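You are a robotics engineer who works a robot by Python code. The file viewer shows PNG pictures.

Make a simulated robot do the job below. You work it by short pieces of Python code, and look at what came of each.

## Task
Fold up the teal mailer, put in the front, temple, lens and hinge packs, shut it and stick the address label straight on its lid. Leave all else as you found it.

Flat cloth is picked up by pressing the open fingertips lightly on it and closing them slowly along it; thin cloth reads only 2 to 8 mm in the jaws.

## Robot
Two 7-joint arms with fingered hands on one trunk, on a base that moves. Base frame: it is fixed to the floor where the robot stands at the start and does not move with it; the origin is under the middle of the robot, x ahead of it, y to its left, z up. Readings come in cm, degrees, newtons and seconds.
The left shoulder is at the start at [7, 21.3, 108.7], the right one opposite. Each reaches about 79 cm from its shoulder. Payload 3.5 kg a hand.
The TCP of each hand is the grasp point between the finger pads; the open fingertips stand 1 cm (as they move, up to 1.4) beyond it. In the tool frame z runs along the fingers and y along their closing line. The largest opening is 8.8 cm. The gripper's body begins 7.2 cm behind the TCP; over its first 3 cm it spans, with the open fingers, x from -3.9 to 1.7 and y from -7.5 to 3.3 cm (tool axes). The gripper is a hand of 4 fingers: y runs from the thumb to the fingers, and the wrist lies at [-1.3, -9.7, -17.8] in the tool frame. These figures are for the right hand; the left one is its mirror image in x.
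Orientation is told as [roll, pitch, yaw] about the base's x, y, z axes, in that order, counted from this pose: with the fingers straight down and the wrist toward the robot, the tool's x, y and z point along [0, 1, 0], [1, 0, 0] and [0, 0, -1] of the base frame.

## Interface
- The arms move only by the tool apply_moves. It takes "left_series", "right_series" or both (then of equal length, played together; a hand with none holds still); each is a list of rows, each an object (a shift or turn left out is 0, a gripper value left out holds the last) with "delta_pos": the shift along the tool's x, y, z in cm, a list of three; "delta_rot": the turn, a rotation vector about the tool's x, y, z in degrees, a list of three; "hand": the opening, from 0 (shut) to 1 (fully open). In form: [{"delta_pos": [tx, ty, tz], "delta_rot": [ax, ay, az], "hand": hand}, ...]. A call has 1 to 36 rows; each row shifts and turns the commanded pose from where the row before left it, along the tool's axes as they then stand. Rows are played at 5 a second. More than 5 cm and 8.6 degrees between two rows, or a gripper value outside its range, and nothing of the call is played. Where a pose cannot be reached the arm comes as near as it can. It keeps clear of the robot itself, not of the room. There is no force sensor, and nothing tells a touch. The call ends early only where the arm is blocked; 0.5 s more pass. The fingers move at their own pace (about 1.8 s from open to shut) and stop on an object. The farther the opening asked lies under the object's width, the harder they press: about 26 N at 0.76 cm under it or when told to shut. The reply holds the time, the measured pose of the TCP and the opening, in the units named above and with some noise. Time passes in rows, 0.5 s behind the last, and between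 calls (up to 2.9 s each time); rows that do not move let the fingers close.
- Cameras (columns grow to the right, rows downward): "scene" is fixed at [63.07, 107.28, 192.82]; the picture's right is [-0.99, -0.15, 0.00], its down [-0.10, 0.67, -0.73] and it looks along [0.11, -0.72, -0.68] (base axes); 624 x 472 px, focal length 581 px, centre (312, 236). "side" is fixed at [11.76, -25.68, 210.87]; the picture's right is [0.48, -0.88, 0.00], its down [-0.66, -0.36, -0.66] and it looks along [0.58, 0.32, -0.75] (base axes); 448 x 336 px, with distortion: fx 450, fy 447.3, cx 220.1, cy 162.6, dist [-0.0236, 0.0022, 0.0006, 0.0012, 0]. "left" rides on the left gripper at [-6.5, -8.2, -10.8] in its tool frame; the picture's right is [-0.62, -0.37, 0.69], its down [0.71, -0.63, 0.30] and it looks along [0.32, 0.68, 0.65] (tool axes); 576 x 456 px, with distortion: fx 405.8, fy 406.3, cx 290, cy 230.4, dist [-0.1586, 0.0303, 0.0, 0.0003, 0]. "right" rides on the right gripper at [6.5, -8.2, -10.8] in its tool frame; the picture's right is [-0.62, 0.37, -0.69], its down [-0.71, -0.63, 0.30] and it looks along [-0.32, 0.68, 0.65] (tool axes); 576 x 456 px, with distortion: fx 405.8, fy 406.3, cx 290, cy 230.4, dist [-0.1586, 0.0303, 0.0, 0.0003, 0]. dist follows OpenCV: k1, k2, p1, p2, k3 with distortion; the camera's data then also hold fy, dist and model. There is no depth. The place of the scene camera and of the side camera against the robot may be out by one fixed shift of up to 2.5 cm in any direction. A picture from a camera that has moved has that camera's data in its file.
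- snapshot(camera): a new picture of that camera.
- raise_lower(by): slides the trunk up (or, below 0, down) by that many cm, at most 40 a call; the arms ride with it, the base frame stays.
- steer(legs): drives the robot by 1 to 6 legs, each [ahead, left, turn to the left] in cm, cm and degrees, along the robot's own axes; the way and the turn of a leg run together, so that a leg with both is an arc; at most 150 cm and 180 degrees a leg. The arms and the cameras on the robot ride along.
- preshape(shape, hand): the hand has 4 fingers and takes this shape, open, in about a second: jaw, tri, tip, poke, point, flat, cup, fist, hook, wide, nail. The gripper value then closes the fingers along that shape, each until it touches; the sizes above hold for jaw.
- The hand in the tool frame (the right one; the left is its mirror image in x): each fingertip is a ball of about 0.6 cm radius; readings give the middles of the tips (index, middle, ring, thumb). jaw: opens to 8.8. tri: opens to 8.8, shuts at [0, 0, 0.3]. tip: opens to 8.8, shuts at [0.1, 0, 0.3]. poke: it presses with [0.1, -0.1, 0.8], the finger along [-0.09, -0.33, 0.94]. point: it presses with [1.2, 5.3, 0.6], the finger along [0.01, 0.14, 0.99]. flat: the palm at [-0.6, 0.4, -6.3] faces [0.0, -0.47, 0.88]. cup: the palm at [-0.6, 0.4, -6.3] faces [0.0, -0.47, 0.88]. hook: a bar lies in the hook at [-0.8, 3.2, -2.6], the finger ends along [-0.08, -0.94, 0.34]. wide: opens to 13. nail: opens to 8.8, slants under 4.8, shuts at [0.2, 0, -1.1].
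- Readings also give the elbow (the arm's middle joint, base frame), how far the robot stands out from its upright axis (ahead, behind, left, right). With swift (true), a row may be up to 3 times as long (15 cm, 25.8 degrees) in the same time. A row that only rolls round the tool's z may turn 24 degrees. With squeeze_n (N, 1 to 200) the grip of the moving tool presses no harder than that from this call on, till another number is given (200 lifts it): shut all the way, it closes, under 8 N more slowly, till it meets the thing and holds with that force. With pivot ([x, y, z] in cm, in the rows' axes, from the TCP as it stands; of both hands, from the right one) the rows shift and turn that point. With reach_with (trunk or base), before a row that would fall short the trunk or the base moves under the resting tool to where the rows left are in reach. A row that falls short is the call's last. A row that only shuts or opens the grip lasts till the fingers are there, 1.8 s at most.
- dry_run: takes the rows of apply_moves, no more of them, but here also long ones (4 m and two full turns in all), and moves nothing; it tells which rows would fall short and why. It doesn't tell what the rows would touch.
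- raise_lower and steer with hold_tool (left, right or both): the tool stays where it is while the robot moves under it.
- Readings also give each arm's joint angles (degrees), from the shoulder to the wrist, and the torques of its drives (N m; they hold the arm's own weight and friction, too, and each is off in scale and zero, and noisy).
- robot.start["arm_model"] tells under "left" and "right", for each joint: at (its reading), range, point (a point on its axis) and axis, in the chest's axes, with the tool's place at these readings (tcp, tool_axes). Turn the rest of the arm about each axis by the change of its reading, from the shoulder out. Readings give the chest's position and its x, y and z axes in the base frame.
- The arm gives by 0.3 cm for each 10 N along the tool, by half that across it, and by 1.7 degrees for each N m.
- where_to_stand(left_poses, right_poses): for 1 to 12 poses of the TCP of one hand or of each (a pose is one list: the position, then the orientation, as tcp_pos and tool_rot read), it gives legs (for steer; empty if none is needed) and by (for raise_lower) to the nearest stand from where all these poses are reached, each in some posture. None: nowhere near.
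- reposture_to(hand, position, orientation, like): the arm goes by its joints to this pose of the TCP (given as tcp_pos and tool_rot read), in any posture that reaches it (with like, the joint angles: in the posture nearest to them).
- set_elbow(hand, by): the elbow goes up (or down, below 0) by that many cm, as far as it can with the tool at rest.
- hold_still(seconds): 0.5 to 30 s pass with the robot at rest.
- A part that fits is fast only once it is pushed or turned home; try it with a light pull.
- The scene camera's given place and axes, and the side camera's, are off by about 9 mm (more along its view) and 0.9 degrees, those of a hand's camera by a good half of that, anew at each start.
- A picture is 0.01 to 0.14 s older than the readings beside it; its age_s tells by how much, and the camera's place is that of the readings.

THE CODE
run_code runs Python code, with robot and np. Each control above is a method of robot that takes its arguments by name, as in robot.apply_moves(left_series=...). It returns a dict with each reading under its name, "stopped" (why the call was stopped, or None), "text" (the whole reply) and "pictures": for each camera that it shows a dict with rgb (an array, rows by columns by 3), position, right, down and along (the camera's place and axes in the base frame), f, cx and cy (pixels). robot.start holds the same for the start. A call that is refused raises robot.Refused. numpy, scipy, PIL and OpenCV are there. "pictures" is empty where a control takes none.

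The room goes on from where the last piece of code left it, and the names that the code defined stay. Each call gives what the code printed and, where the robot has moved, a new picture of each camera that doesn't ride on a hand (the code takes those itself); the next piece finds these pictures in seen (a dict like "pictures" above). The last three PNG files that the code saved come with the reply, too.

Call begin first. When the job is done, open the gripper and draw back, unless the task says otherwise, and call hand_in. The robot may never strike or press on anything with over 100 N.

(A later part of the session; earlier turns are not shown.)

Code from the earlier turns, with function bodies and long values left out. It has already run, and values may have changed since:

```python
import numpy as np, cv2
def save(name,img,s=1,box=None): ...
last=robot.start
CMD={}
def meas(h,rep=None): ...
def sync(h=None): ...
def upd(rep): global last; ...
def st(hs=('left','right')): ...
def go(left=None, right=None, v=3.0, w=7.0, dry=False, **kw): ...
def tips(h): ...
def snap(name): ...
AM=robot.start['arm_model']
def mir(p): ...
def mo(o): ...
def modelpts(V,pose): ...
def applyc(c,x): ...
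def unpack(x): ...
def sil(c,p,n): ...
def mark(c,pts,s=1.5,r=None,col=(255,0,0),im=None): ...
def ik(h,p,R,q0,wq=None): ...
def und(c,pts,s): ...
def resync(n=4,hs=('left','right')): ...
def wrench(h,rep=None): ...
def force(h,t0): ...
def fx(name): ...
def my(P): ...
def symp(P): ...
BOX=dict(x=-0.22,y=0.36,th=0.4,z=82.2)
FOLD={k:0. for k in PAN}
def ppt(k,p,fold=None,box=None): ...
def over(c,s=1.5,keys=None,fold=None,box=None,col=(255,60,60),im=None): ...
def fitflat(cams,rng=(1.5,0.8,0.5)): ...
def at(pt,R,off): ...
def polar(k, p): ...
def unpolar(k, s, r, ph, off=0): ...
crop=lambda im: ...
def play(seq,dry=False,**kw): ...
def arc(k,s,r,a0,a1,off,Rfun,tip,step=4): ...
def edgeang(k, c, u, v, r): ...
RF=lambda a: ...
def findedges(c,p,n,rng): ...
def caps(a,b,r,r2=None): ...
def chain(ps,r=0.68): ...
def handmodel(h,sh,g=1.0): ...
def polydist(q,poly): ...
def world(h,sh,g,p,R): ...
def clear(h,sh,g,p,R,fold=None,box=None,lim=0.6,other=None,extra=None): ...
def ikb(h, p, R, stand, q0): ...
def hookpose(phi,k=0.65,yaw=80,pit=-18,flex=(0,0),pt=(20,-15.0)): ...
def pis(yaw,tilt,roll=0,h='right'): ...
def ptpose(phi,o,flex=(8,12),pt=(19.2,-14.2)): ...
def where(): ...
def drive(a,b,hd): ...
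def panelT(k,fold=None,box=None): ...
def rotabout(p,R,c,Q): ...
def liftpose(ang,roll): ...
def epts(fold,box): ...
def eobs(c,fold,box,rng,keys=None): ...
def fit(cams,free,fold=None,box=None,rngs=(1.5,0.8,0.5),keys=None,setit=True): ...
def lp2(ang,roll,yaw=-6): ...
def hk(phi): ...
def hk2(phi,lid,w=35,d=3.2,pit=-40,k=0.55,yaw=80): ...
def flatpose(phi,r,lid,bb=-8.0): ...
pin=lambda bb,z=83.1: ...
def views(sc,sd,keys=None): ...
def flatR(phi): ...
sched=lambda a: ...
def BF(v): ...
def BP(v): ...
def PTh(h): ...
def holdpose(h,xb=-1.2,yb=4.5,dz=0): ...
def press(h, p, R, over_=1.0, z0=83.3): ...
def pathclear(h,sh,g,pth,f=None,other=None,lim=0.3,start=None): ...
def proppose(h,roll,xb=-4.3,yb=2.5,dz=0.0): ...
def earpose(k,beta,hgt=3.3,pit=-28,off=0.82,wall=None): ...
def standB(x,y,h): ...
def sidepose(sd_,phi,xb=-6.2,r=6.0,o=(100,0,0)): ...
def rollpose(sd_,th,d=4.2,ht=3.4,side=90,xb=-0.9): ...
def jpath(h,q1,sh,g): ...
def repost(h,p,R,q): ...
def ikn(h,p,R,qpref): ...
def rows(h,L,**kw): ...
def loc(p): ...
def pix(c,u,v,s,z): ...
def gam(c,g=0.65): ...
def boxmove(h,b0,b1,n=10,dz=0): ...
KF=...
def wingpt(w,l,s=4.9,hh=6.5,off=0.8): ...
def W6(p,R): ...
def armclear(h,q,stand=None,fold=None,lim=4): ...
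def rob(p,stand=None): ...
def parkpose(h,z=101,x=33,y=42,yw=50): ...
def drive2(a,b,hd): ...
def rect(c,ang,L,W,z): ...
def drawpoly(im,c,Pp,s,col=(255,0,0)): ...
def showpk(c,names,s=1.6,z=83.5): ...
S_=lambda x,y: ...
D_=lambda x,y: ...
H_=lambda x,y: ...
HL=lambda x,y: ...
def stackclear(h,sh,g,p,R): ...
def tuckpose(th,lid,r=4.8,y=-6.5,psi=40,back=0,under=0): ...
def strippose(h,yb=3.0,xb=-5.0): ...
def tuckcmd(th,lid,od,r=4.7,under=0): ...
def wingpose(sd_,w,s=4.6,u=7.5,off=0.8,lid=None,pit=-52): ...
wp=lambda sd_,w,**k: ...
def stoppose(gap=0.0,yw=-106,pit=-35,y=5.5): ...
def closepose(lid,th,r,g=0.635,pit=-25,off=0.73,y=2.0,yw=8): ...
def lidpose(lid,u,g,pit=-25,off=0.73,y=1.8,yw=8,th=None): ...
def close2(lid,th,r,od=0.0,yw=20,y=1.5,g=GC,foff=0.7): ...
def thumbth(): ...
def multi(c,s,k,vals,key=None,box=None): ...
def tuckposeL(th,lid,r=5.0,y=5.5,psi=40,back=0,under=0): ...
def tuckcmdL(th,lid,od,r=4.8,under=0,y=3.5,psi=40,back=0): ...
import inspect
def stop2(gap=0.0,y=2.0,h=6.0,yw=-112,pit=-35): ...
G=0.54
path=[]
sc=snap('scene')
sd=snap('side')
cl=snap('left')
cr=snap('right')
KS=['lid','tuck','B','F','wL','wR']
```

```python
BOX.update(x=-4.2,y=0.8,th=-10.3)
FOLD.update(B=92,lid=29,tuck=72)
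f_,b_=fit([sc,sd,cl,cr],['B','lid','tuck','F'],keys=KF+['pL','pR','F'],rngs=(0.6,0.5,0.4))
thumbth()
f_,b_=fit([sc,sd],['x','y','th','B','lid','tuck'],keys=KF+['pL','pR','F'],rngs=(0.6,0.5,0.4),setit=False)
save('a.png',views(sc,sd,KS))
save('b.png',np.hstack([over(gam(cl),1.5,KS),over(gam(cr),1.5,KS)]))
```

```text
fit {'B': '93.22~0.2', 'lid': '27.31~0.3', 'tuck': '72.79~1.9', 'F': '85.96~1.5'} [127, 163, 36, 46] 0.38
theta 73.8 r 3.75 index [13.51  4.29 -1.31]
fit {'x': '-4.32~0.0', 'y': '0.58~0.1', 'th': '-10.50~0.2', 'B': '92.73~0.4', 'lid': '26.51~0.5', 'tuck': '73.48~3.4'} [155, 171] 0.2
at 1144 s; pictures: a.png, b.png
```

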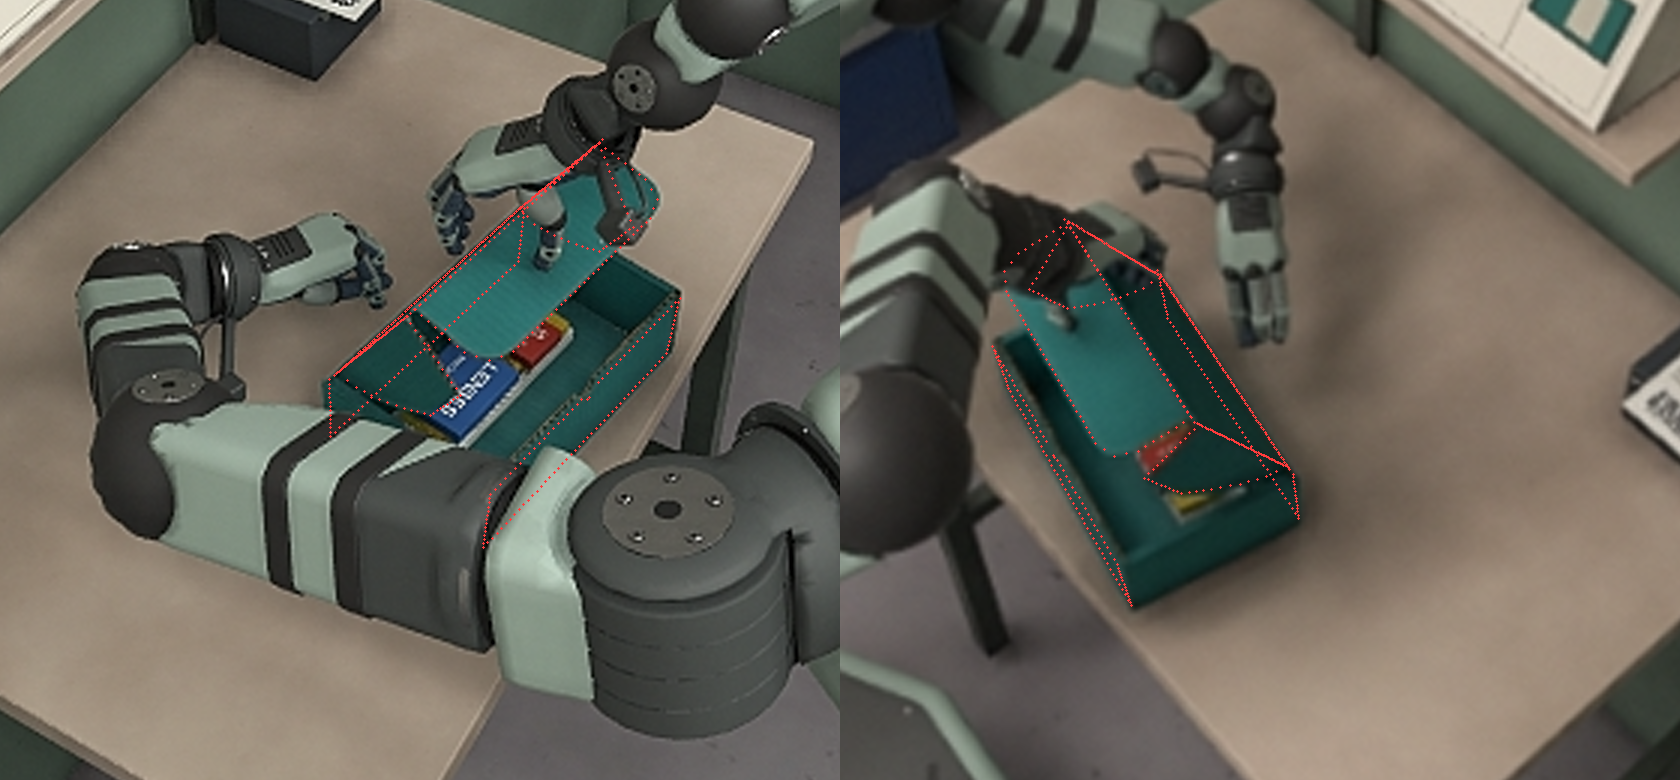

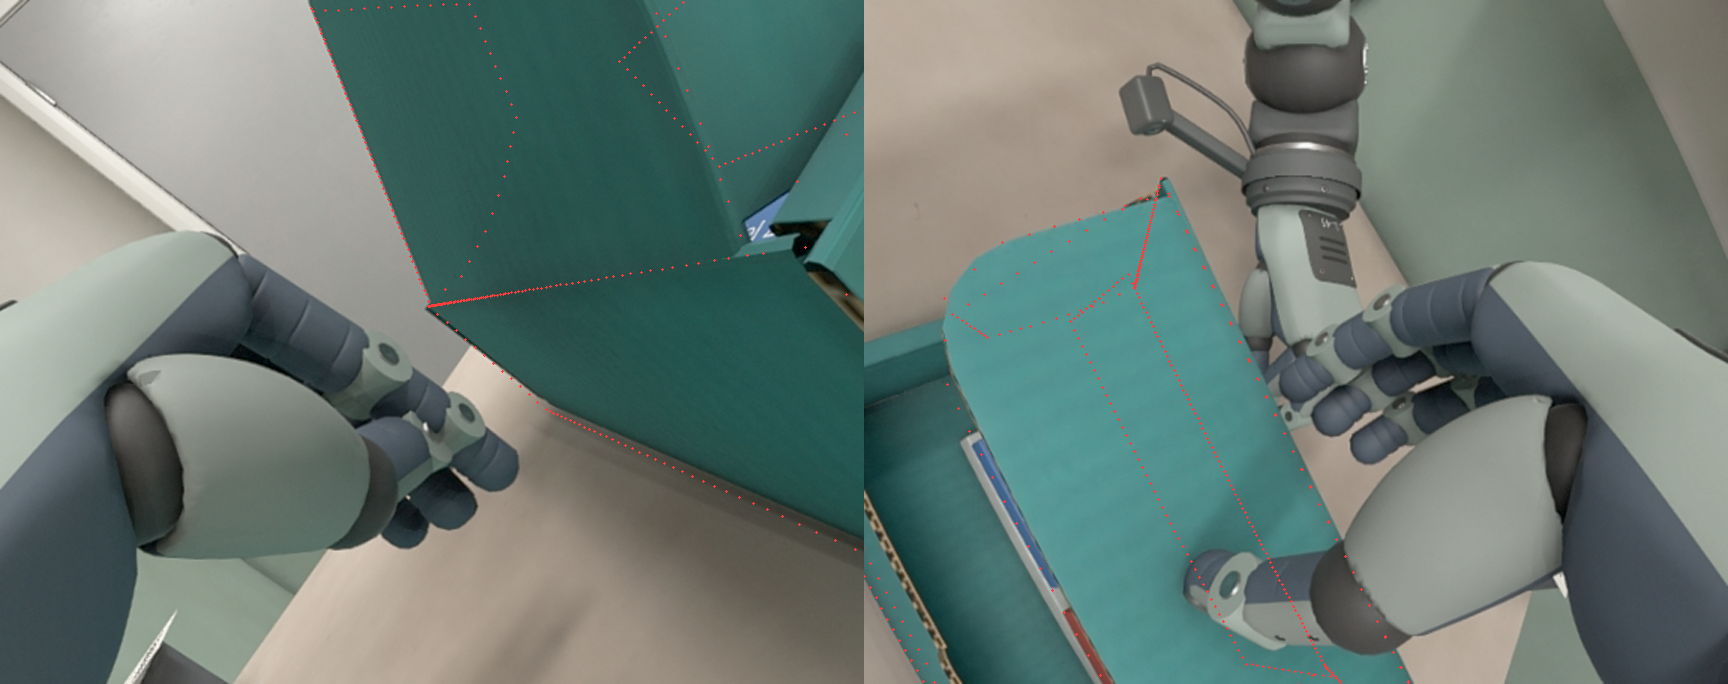

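```python
BOX.update(x=-4.25,y=0.7,th=-10.4);FOLD.update(B=93,F=89,lid=27.3,tuck=73)
pa=[]
for lid,th,r in [(33,74,4.1),(40,74,4.2),(50,74,4.3)]:
    p,R,f,pit=close2(lid,th,r,yw=22,y=1.5,g=G);pa.append((p,R,G));print(lid,loc(p).round(1),round(pit,1),clear('right','jaw',G,p,R,f,lim=0.6))
eL=meas('left')[0]-CMD['left'][0]
def stop3(gap,h=3.7,y=2.3):
    # index tip centre placed off the back wall (B upright), using measured tips
    R=CMD['left'][1];return at(BP([7.5+0.75+gap,y,h]),R,[-0.46,-0.23,0.2])-eL,R
for gap in (1.0,0,-0.6):
    p,R=stop3(gap);print(gap,loc(p).round(1),clear('left','jaw',0,p+eL,R,{**FOLD,'B':88.4,'lid':55},lim=2.5,other=('right','jaw',G,*pa[-1][:2])))
print(go(left=[stop3(1.0),stop3(0),stop3(-0.6)],dry=True)[:40])
print(ikb('left',*stop3(0),(*where(),119),last['left_joint angles']))
q=ikb('left',*stop3(0),(*where(),119),last['left_joint angles'])[0];print(armclear('left',q,lim=8))
```

```text
33 [-2.8  2.6 18.7] -3.2 index/lid:-0.1 thumb/tuck:-0.1 middle/lid:0.3 index/tuck:0.5
40 [-4.3  2.6 17.5] -11.0 index/lid:-0.1 thumb/tuck:-0.1 middle/lid:0.2 index/tuck:0.4
50 [-5.9  2.5 15.3] -21.1 index/lid:-0.1 thumb/tuck:-0.1 middle/lid:0.2 index/tuck:0.3
1.0 [9.3 1.9 4.2] index/B:0.6 index/lid:0.6 thumb/B:1.4 middle/B:1.8 middle/lid:1.8 thenar/B:2.2 thenar/lid:2.3
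0 [8.3 1.9 4.2] index/B:-0.4 index/lid:-0.4 thumb/B:0.4 middle/B:0.8 middle/lid:0.8 thenar/B:1.2 thenar/lid:1.3 thumb/lid:1.8 ring/B:2.2
-0.6 [7.7 1.9 4.2] index/lid:-0.6 index/B:-0.5 thumb/B:-0.2 middle/B:0.2 middle/lid:0.2 thenar/B:0.6 thenar/lid:0.7 thumb/lid:1.3 ring/B:1.6 ring/lid:1.9 palm/B:2.2 palm/lid:2.2 palm/sL:2.4 palm/wL:2.4
every row is in reach
left fingertips at
(array([  71.,   41.,   78.,   63.,   15.,  -60., -129.]), 0.0, array([ 53.,  31., -24.]))
(array([ -1.,  34., 111.]), 'fore/sL:7.1 fore/pL:7.4 fore/B:7.7 fore/iL:7.7 fore/eBL:7.8')
at 1144 s; pictures: scene, side
```

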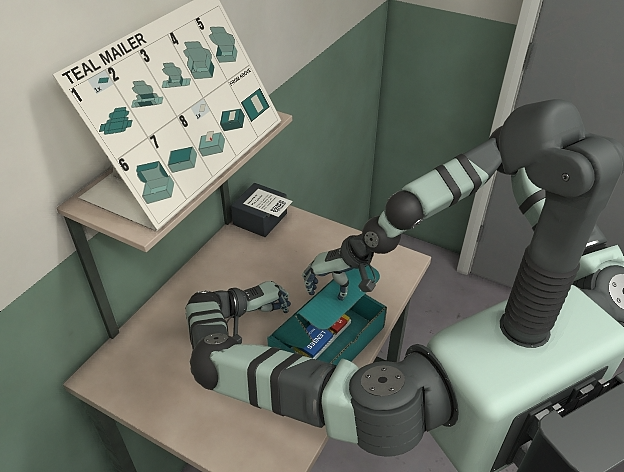

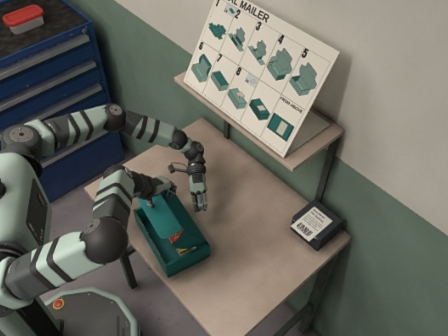

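```python
go(left=[stop3(1.2,y=1.6),stop3(0.6,y=1.6),stop3(0.25,y=1.6)],right=pa,v=1.5,w=5)
upd(robot.hold_still(seconds=0.5));st()
sc=snap('scene');sd=snap('side');cl=snap('left');cr=snap('right')
FOLD.update(lid=50,tuck=74)
print(loc(tips('left')).round(2))
f_,b_=fit([sc,sd,cl,cr],['x','y','th','B','lid','tuck'],keys=KF+['pL','pR','F'],rngs=(0.6,0.5,0.4),setit=False)
f_,b_=fit([sc,sd],['x','y','th','B','lid','tuck'],keys=KF+['pL','pR','F'],rngs=(0.6,0.5,0.4),setit=False)
thumbth()
save('a.png',views(sc,sd,KS))
save('b.png',np.hstack([over(gam(cl),1.5,KS),over(gam(cr),1.5,KS)]))
```

```text
l: p=[ 4.33  0.42 86.19] rpy=[  -0.2  -34.9 -122.4] w=0.0 jaw err=[-0.05  0.04 -0.18] rerr=[ 0.2  0.1 -0.2] q= [  71   40   78   62   14  -60 -129] elb [ -1.  34. 111.]
r: p=[-9.48  4.27 97.7 ] rpy=[ -0.1 -20.9  11.6] w=4.74 jaw err=[0.15 0.03 0.18] rerr=[-0.1  0.2 -0. ] q= [110  12  64 131  33  52 -33] elb [-31. -22. 128.]
[[ 8.15  1.73  3.69]
 [ 9.47  1.4   3.87]
 [10.53  0.31  4.13]
 [ 8.2   0.42  5.37]]
fit {'x': '-4.21~0.0', 'y': '0.63~0.0', 'th': '-11.17~0.2', 'B': '93.45~0.4', 'lid': '48.81~0.4', 'tuck': '75.46~1.3'} [134, 176, 2, 35] 0.24
fit {'x': '-4.30~0.0', 'y': '0.64~0.1', 'th': '-10.69~0.2', 'B': '92.87~0.4', 'lid': '49.54~0.6', 'tuck': '75.85~1.6'} [134, 175] 0.23
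theta 70.9 r 4.29 index [13.71  4.13 -0.95]
at 1149 s; pictures: scene, side, a.png, b.png
```

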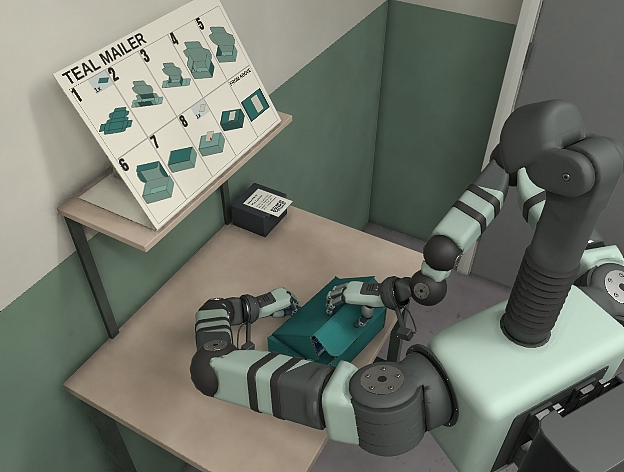

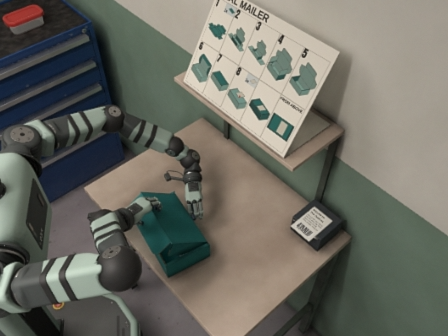

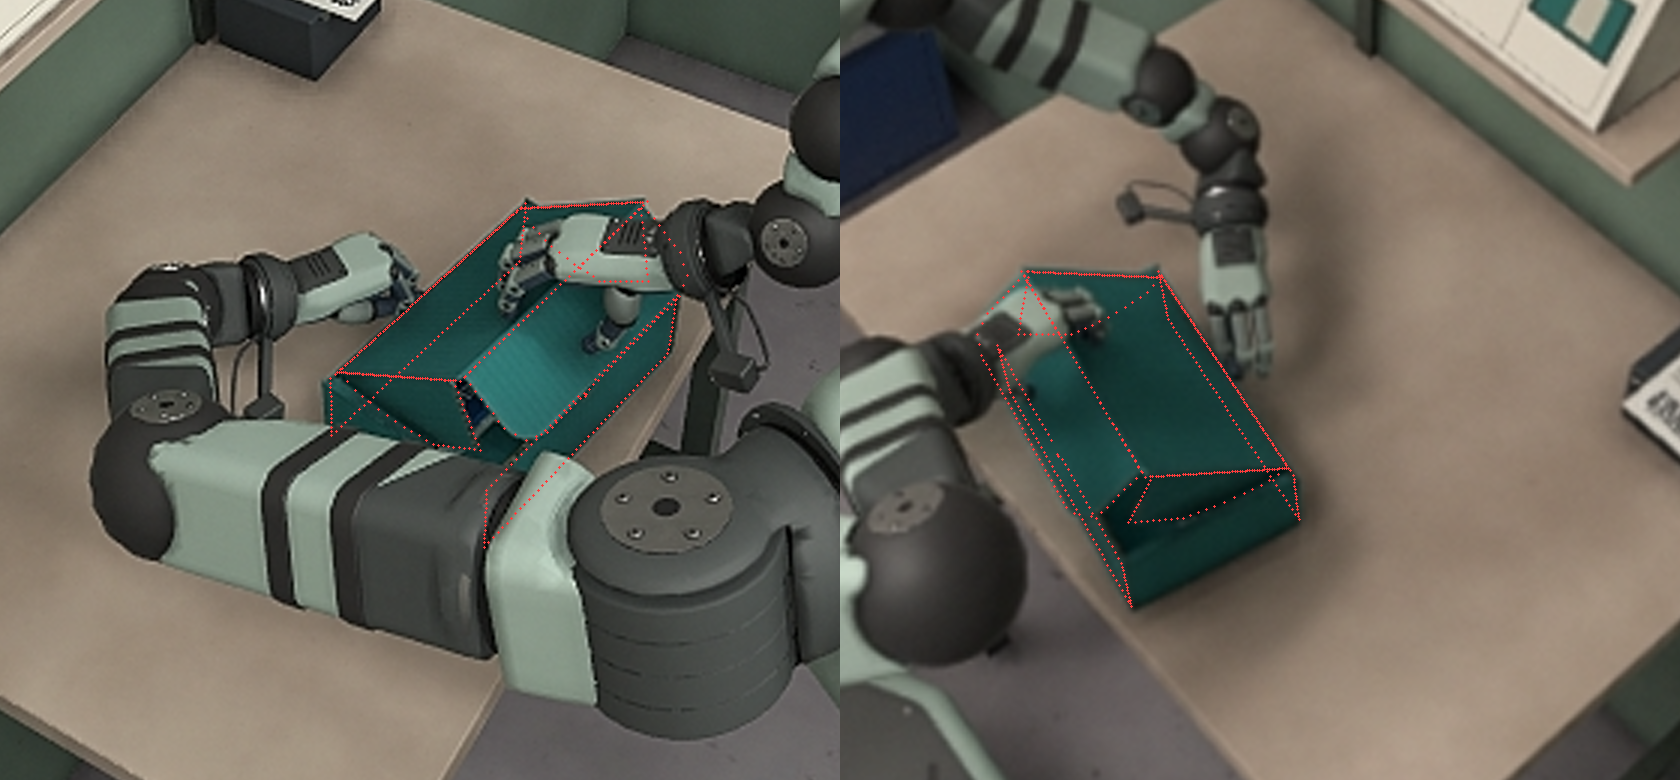

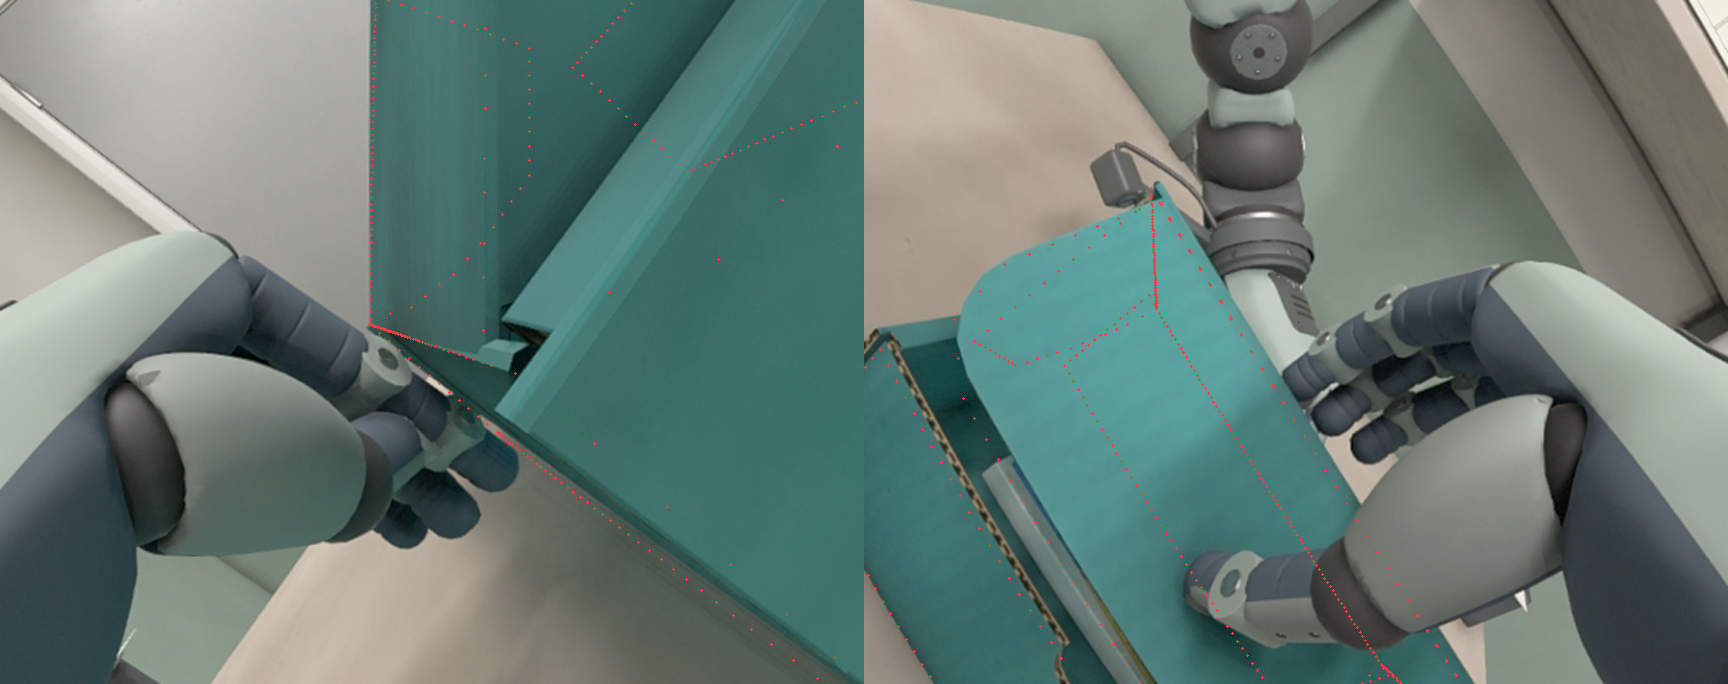

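```python
BOX.update(x=-4.25,y=0.65,th=-10.7);FOLD.update(B=90)
pb=[];pl=[];L0,RL=CMD['left']
for lid,th,r,od,lf in [(53.5,84,4.35,0.2,0.15),(54.5,93,4.4,0.45,0.3),(55.2,101,4.45,0.7,0.45),(56,107,4.45,0.9,0.5),(59,107,4.45,0.9,0.5),(62,107,4.4,0.9,0.5),(65.5,106.5,4.3,0.9,0.5),(69,105.5,4.2,0.9,0.5),(69.5,103,4.2,0.3,0.1)]:
    p,R,f,pit=close2(lid,th,r,od=od,yw=22,y=1.5,g=G);pb.append((p,R,G));pl.append((L0+BF([-lf,0,0]),RL,None))
    print(lid,th,loc(p).round(1),round(pit,1),'tip',loc(ppt('tuck',[36.05,0],f)).round(2),clear('right','jaw',G,p-0,R,f,lim=0.5))
print(go(left=pl,right=pb,v=2,w=8,dry=True)[:60])
print(ikb('right',*pb[-1][:2],(*where(),119),last['right_joint angles']))
```

```text
53.5 84 [-5.2  2.4 14.7] -27.6 tip [-8.73 -0.   11.08] thumb/tuck:-0.2 index/lid:-0.0 middle/lid:0.2
54.5 93 [-4.7  2.4 14.1] -32.4 tip [-7.96 -0.   10.17] thumb/tuck:-0.5 index/lid:0.0 middle/lid:0.3
55.2 101 [-4.1  2.4 13.5] -34.8 tip [-7.17  0.    9.55] thumb/tuck:-0.8 index/lid:0.1 middle/lid:0.4
56 107 [-3.6  2.4 13. ] -34.4 tip [-6.55  0.    9.1 ] thumb/tuck:-0.6 index/lid:0.2 middle/lid:0.4
59 107 [-3.8  2.3 12.4] -36.7 tip [-6.62  0.    8.37] thumb/tuck:-0.6 index/lid:0.2 middle/lid:0.4
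62 107 [-4.   2.3 11.8] -37.9 tip [-6.66  0.    7.63] thumb/tuck:-0.6 index/lid:0.2 middle/lid:0.4
65.5 106.5 [-4.2  2.3 11.1] -38.7 tip [-6.71 -0.    6.77] thumb/tuck:-0.6 index/lid:0.2 middle/lid:0.4
69 105.5 [-4.4  2.3 10.4] -39.8 tip [-6.77  0.    5.91] thumb/tuck:-0.6 index/lid:0.2 middle/lid:0.3
69.5 103 [-5.2  2.3 10.4] -40.5 tip [-7.04  0.    5.82] thumb/tuck:-0.4 index/lid:-0.0 middle/lid:0.1 ring/lid:0.5 thumb/F:0.5
every row is in reach
left fingertips at the last pose, as n
(array([  72.,   20.,   48.,  124.,  -64.,   48., -136.]), 0.01, array([ 27.,  -6., -19.]))
at 1150 s; pictures: scene, side
```

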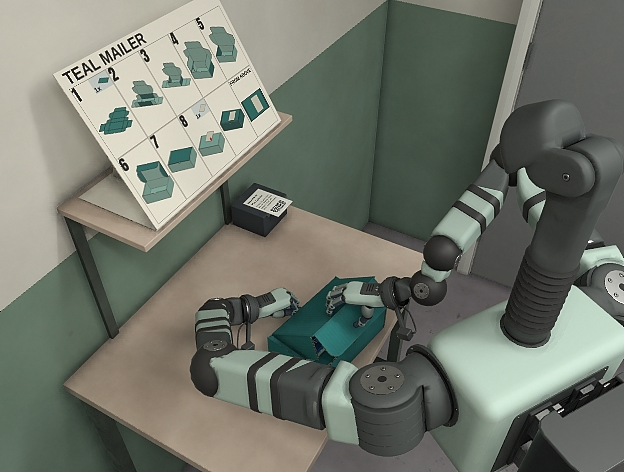

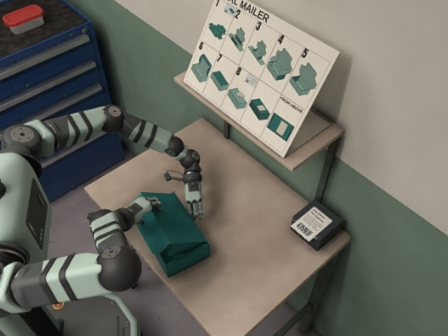

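```python
p,R,_=pb[-1];Rk,tk=panelT('lid',{**FOLD,'lid':69.5});print('mid',((p+R@[-0.93,0.6+4.35*G,0.34]-tk)@Rk-[14.8,0,0]).round(2))
pc=[]
for lid,u,g,pit in [(70,11.2,0.62,-36),(71,10.6,0.72,-31),(74,10.3,0.85,-27),(79,10.3,1.0,-25),(85,10.3,1.0,-25),(90,10.3,1.0,-25)]:
    p,R,f=lidpose(lid,u,g,pit=pit,yw=22,y=2.4);pc.append((p,R,g))
    print(lid,loc(p).round(1),'thumb',loc(p+R@[0,-(0.6+4.35*g),0.2]).round(1),clear('right','jaw',g,p,R,f,lim=0.8))
print(go(left=pl,right=pb+pc,v=2,w=8,dry=True)[:200])
```

```text
mid [11.08  2.35 -0.92]
70 [-5.8  2.2 10.2] thumb [-8.1  1.2  8.1] index/lid:-0.2 middle/lid:-0.1 thumb/F:0.2 ring/lid:0.3 thumb/tuck:0.5
71 [-5.8  2.   9.8] thumb [-8.6  0.8  7.7] index/lid:-0.2 middle/lid:-0.1 ring/lid:0.3 thumb/F:0.4
74 [-6.2  1.8  9.2] thumb [-9.7  0.4  7.1] index/lid:-0.1 middle/lid:-0.1 ring/lid:0.3
79 [-7.1  1.5  8.2] thumb [-11.2  -0.1   5.9] index/lid:-0.1 middle/lid:-0.1 ring/lid:0.3
85 [-7.3  1.5  7.1] thumb [-11.4  -0.1   4.9] middle/lid:-0.1 index/lid:-0.0 ring/lid:0.3
90 [-7.4  1.5  6.2] thumb [-11.5  -0.1   4. ] middle/lid:-0.1 index/lid:0.0 ring/lid:0.2
every row is in reach
left fingertips at the last pose, as now bent (base frame): [[79.1, 22.5, 85.9], [80.2, 21.7, 86.0], [80.5, 20.0, 86.3], [78.5, 21.4, 87.6]]
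right fingertips at the last pose, as
at 1150 s; pictures: scene, side
```

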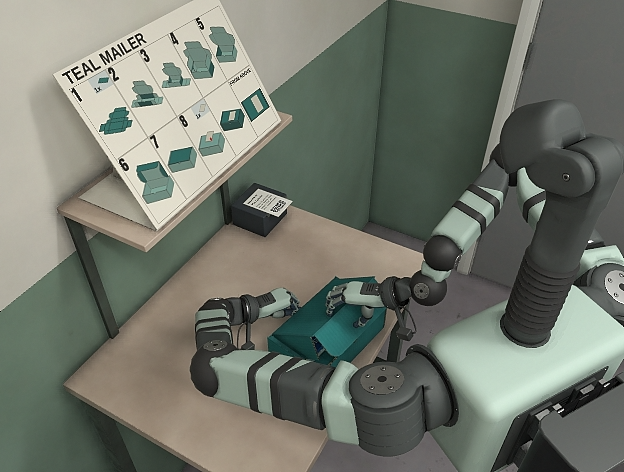

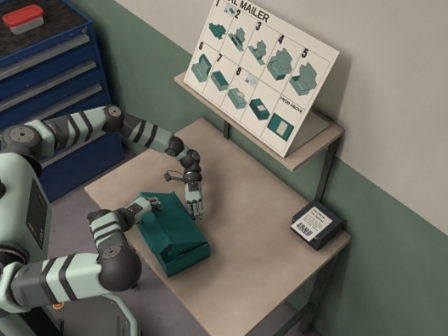

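```python
go(left=pl,right=pb,v=2,w=8)
st()
sc=snap('scene');sd=snap('side');cl=snap('left');cr=snap('right')
FOLD.update(lid=69,tuck=103)
thumbth()
save('a.png',views(sc,sd,KS))
save('b.png',np.hstack([over(gam(cl),1.5,KS),over(gam(cr),1.5,KS)]))
```

```text
l: p=[ 4.34  0.45 86.18] rpy=[  -0.1  -34.9 -122.3] w=0.0 jaw err=[ 0.05  0.06 -0.19] rerr=[ 0.1  0.  -0.1] q= [  70   40   81   61   19  -60 -133] elb [ -1.  34. 110.]
r: p=[-8.97  4.03 92.61] rpy=[ -0.2 -40.   11.5] w=4.65 jaw err=[-0.05  0.16  0.02] rerr=[-0.2  0.4  0.1] q= [  78   14   40  123  -72   51 -134] elb [-32. -24. 111.]
theta 106.9 r 4.19 index [11.66  3.86 -0.69]
at 1153 s; pictures: scene, side, a.png, b.png
```

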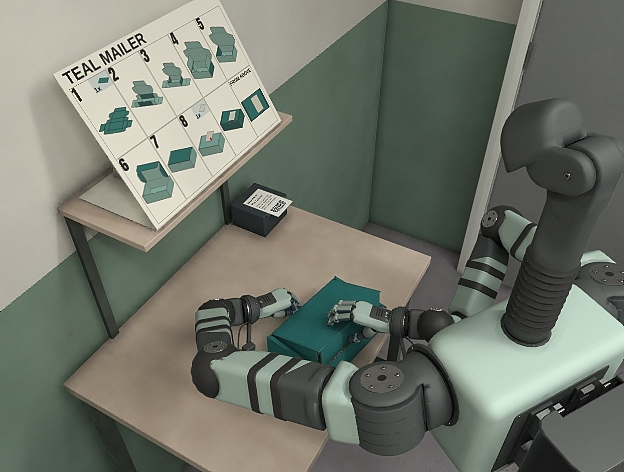

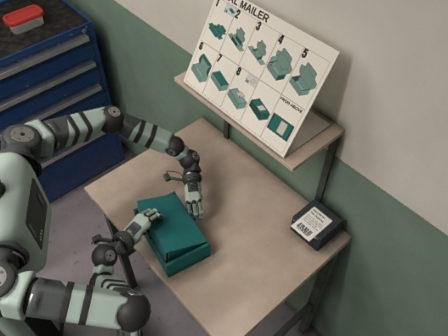

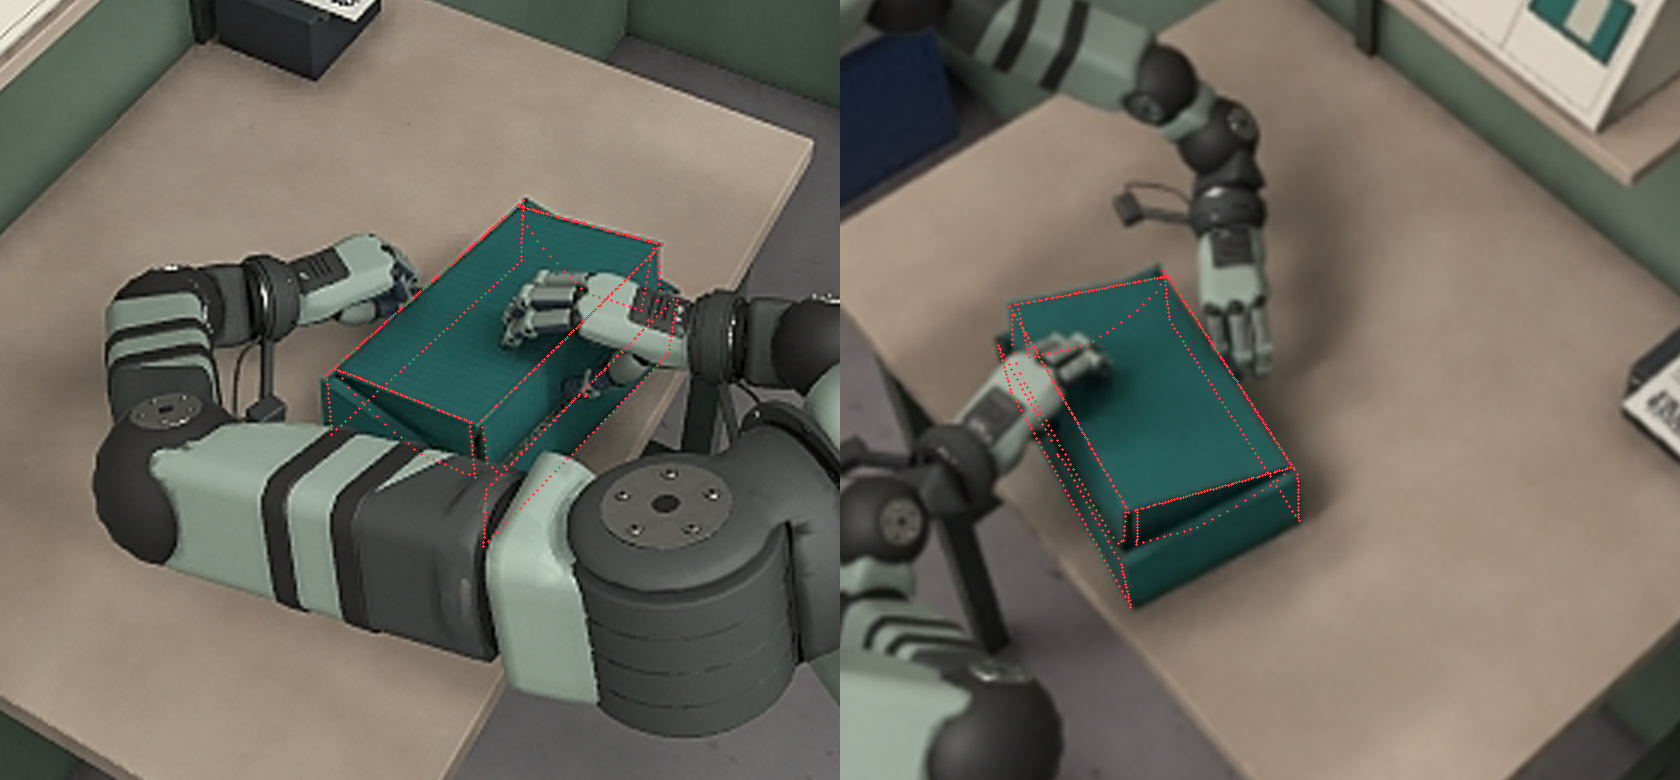

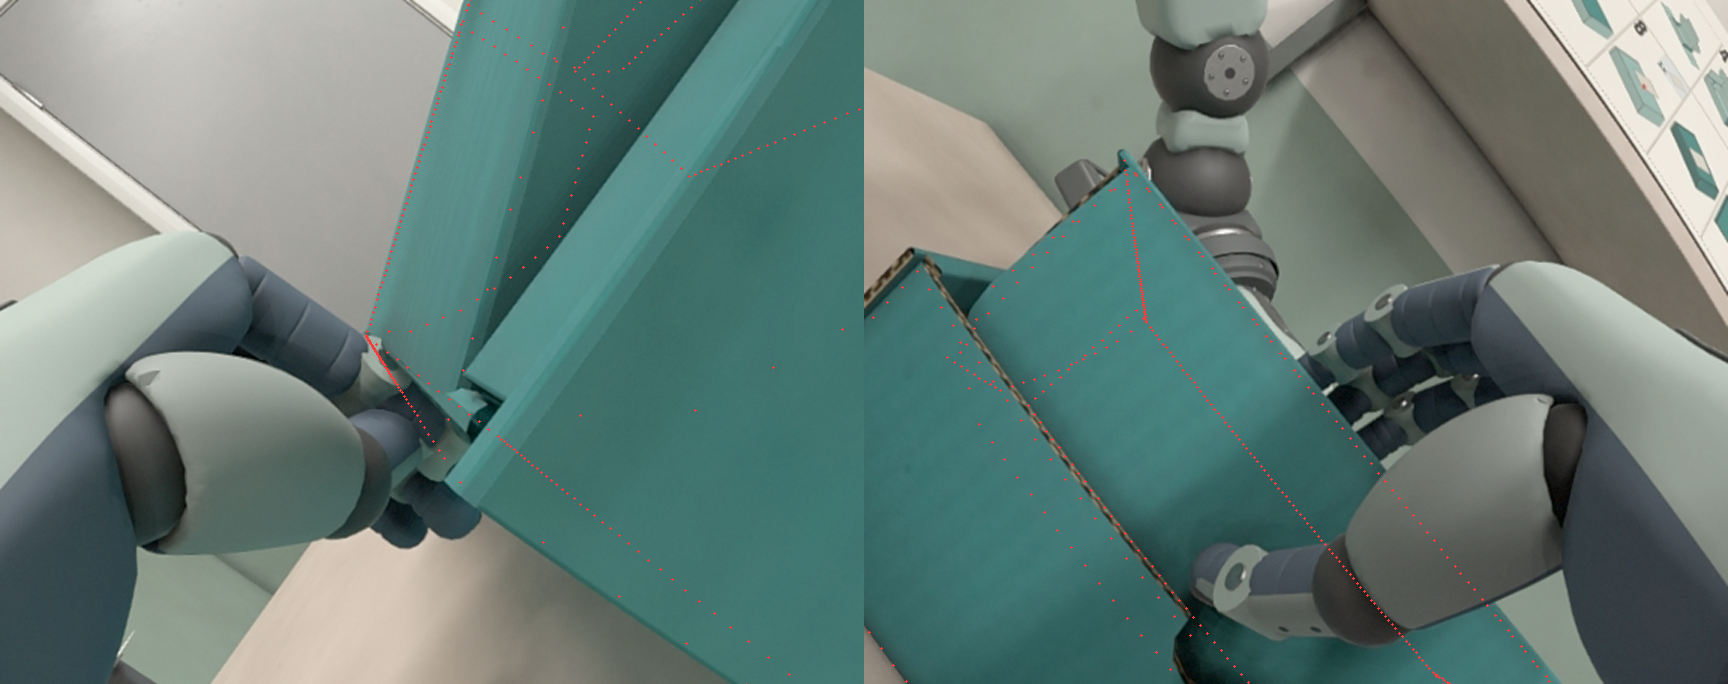

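```python
pc=[]
for lid,u,g,pit in [(69.5,11.0,0.62,-34),(70.5,10.5,0.72,-28),(73.5,10.3,0.85,-25),(79,10.3,1.0,-25),(85,10.3,1.0,-25),(89.5,10.3,1.0,-25)]:
    p,R,f=lidpose(lid,u,g,pit=pit,yw=22,y=2.4);pc.append((p,R,g))
go(left=[(L0+BF([0.3,0,0]),RL),(L0+BF([0.7,0,0]),RL)],right=pc,v=1.0,w=5)
st()
sc=snap('scene');sd=snap('side');cl=snap('left');cr=snap('right')
FOLD.update(lid=89,tuck=90)
print(loc(tips('right')).round(2))
save('a.png',views(sc,sd,KS))
save('b.png',np.hstack([over(gam(cl),1.5,KS),over(gam(cr),1.5,KS)]))
```

```text
l: p=[ 5.11  0.36 86.11] rpy=[   0.   -34.9 -122.3] w=0.0 jaw err=[ 0.04  0.11 -0.26] rerr=[ 0.1 -0.1 -0. ] q= [  70   39   80   58   19  -62 -133] elb [ -1.  33. 111.]
r: p=[-11.2    3.71  88.8 ] rpy=[  0.2 -25.2  11.2] w=8.49 jaw err=[0.07 0.18 0.26] rerr=[ 0.2 -0.2 -0. ] q= [  87   16   41  126  -36   60 -100] elb [-32. -24. 116.]
[[ -3.31   3.89   8.56]
 [ -2.61   2.66   8.57]
 [ -2.37   1.29   8.69]
 [-11.61   0.06   4.36]]
at 1157 s; pictures: scene, side, a.png, b.png
```

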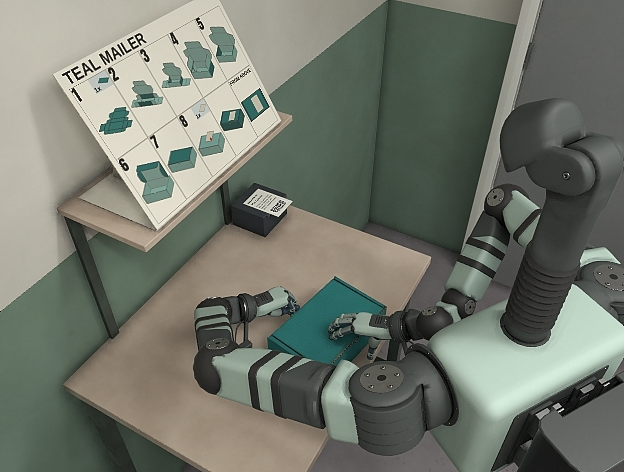

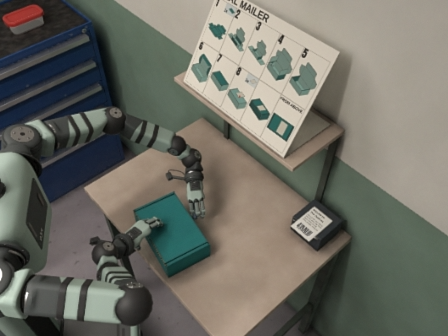

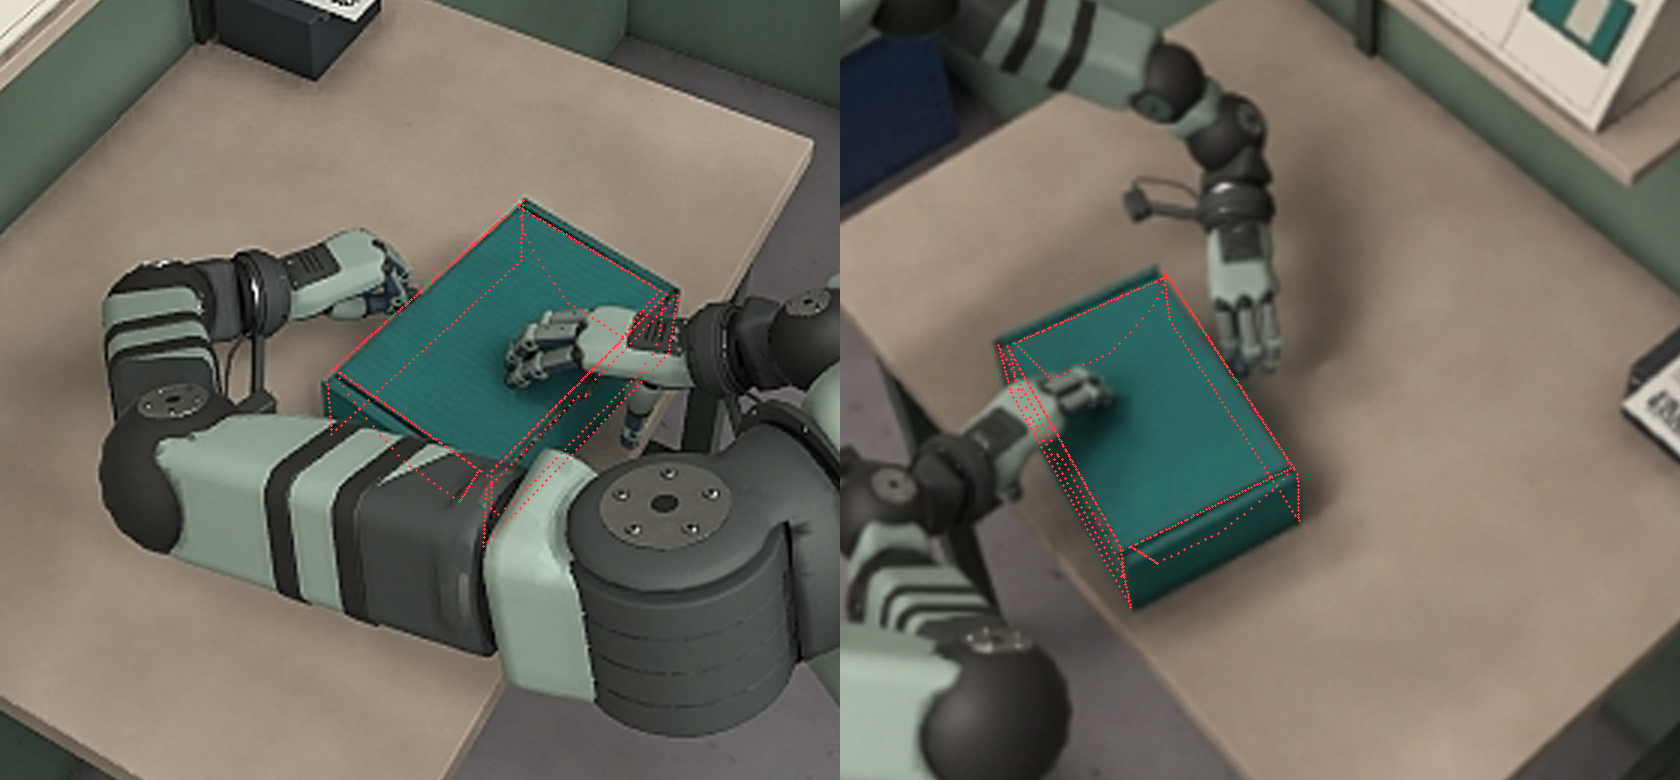

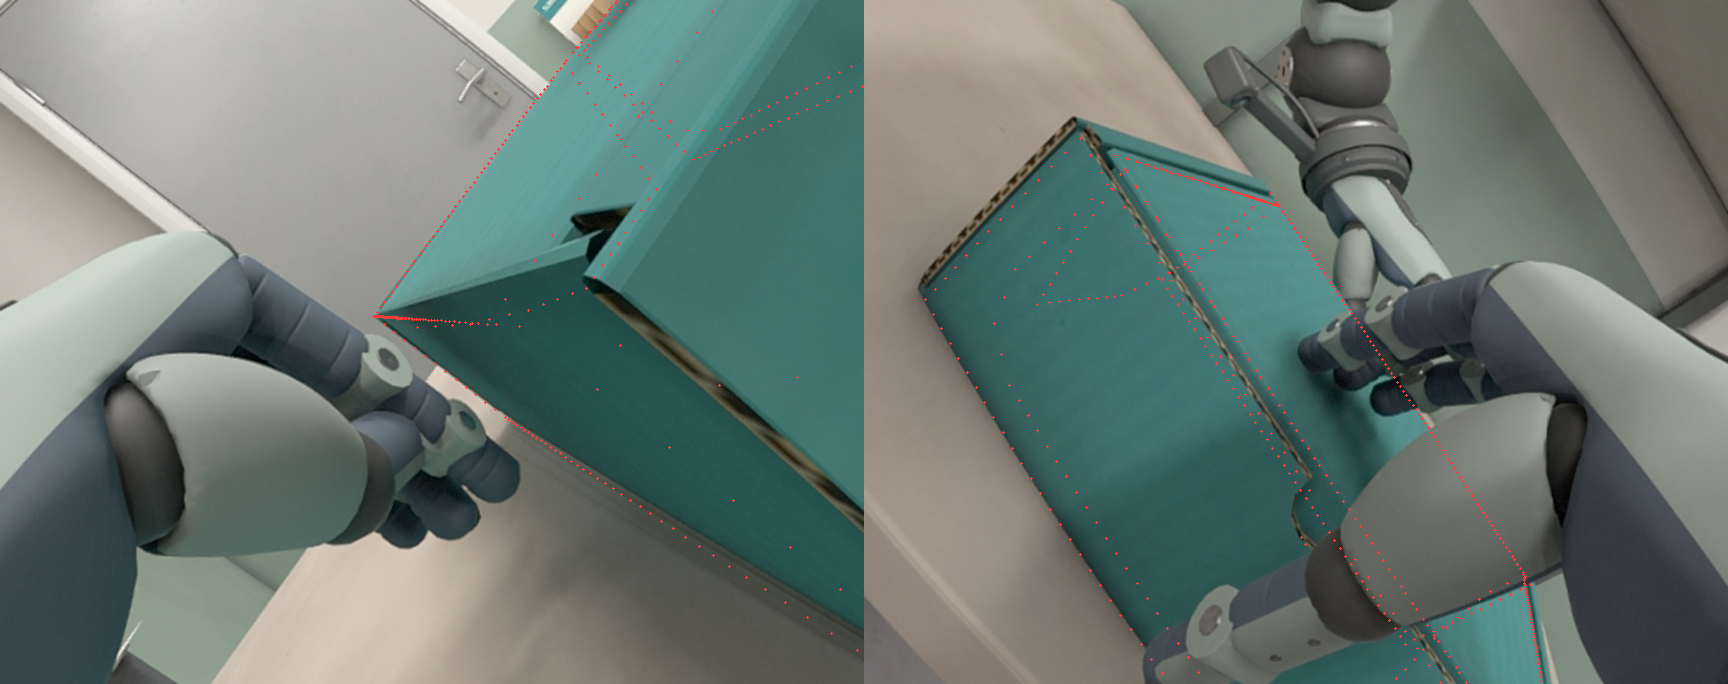

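```python
p,R=CMD['right']
for dz in (0.3,0.6,0.9):
    go(right=[(p-[0,0,dz],R)],v=0.5)
    upd(robot.hold_still(seconds=0.5))
    print(dz,(meas('right')[0]-CMD['right'][0]).round(2),loc(tips('right'))[:3,2].round(2),np.array(last['right_joint torques']))
sc=snap('scene');sd=snap('side');cl=snap('left');cr=snap('right')
save('a.png',np.hstack([cv2.resize(sc['rgb'],None,fx=3,fy=3,interpolation=cv2.INTER_CUBIC)[630:1410,480:1320],cv2.resize(sd['rgb'],None,fx=4,fy=4,interpolation=cv2.INTER_CUBIC)[500:1280,380:1220]]))
save('b.png',np.hstack([gam(cl)['rgb'],gam(cr)['rgb']]),1.5)
```

```text
0.3 [0.03 0.21 0.18] [7.55 7.98 8.3 ] [10.47  0.2   3.88  2.24 -0.69 -0.1  -0.04]
0.6 [0.06 0.21 0.27] [7.36 7.78 8.1 ] [ 9.79 -0.03  2.89  2.02 -0.47 -0.02 -0.12]
0.9 [-0.01  0.14  0.49] [7.37 7.73 8.05] [ 9.18  0.37  2.09  1.36 -0.04  0.26 -0.13]
at 1162 s; pictures: scene, side, a.png, b.png
```

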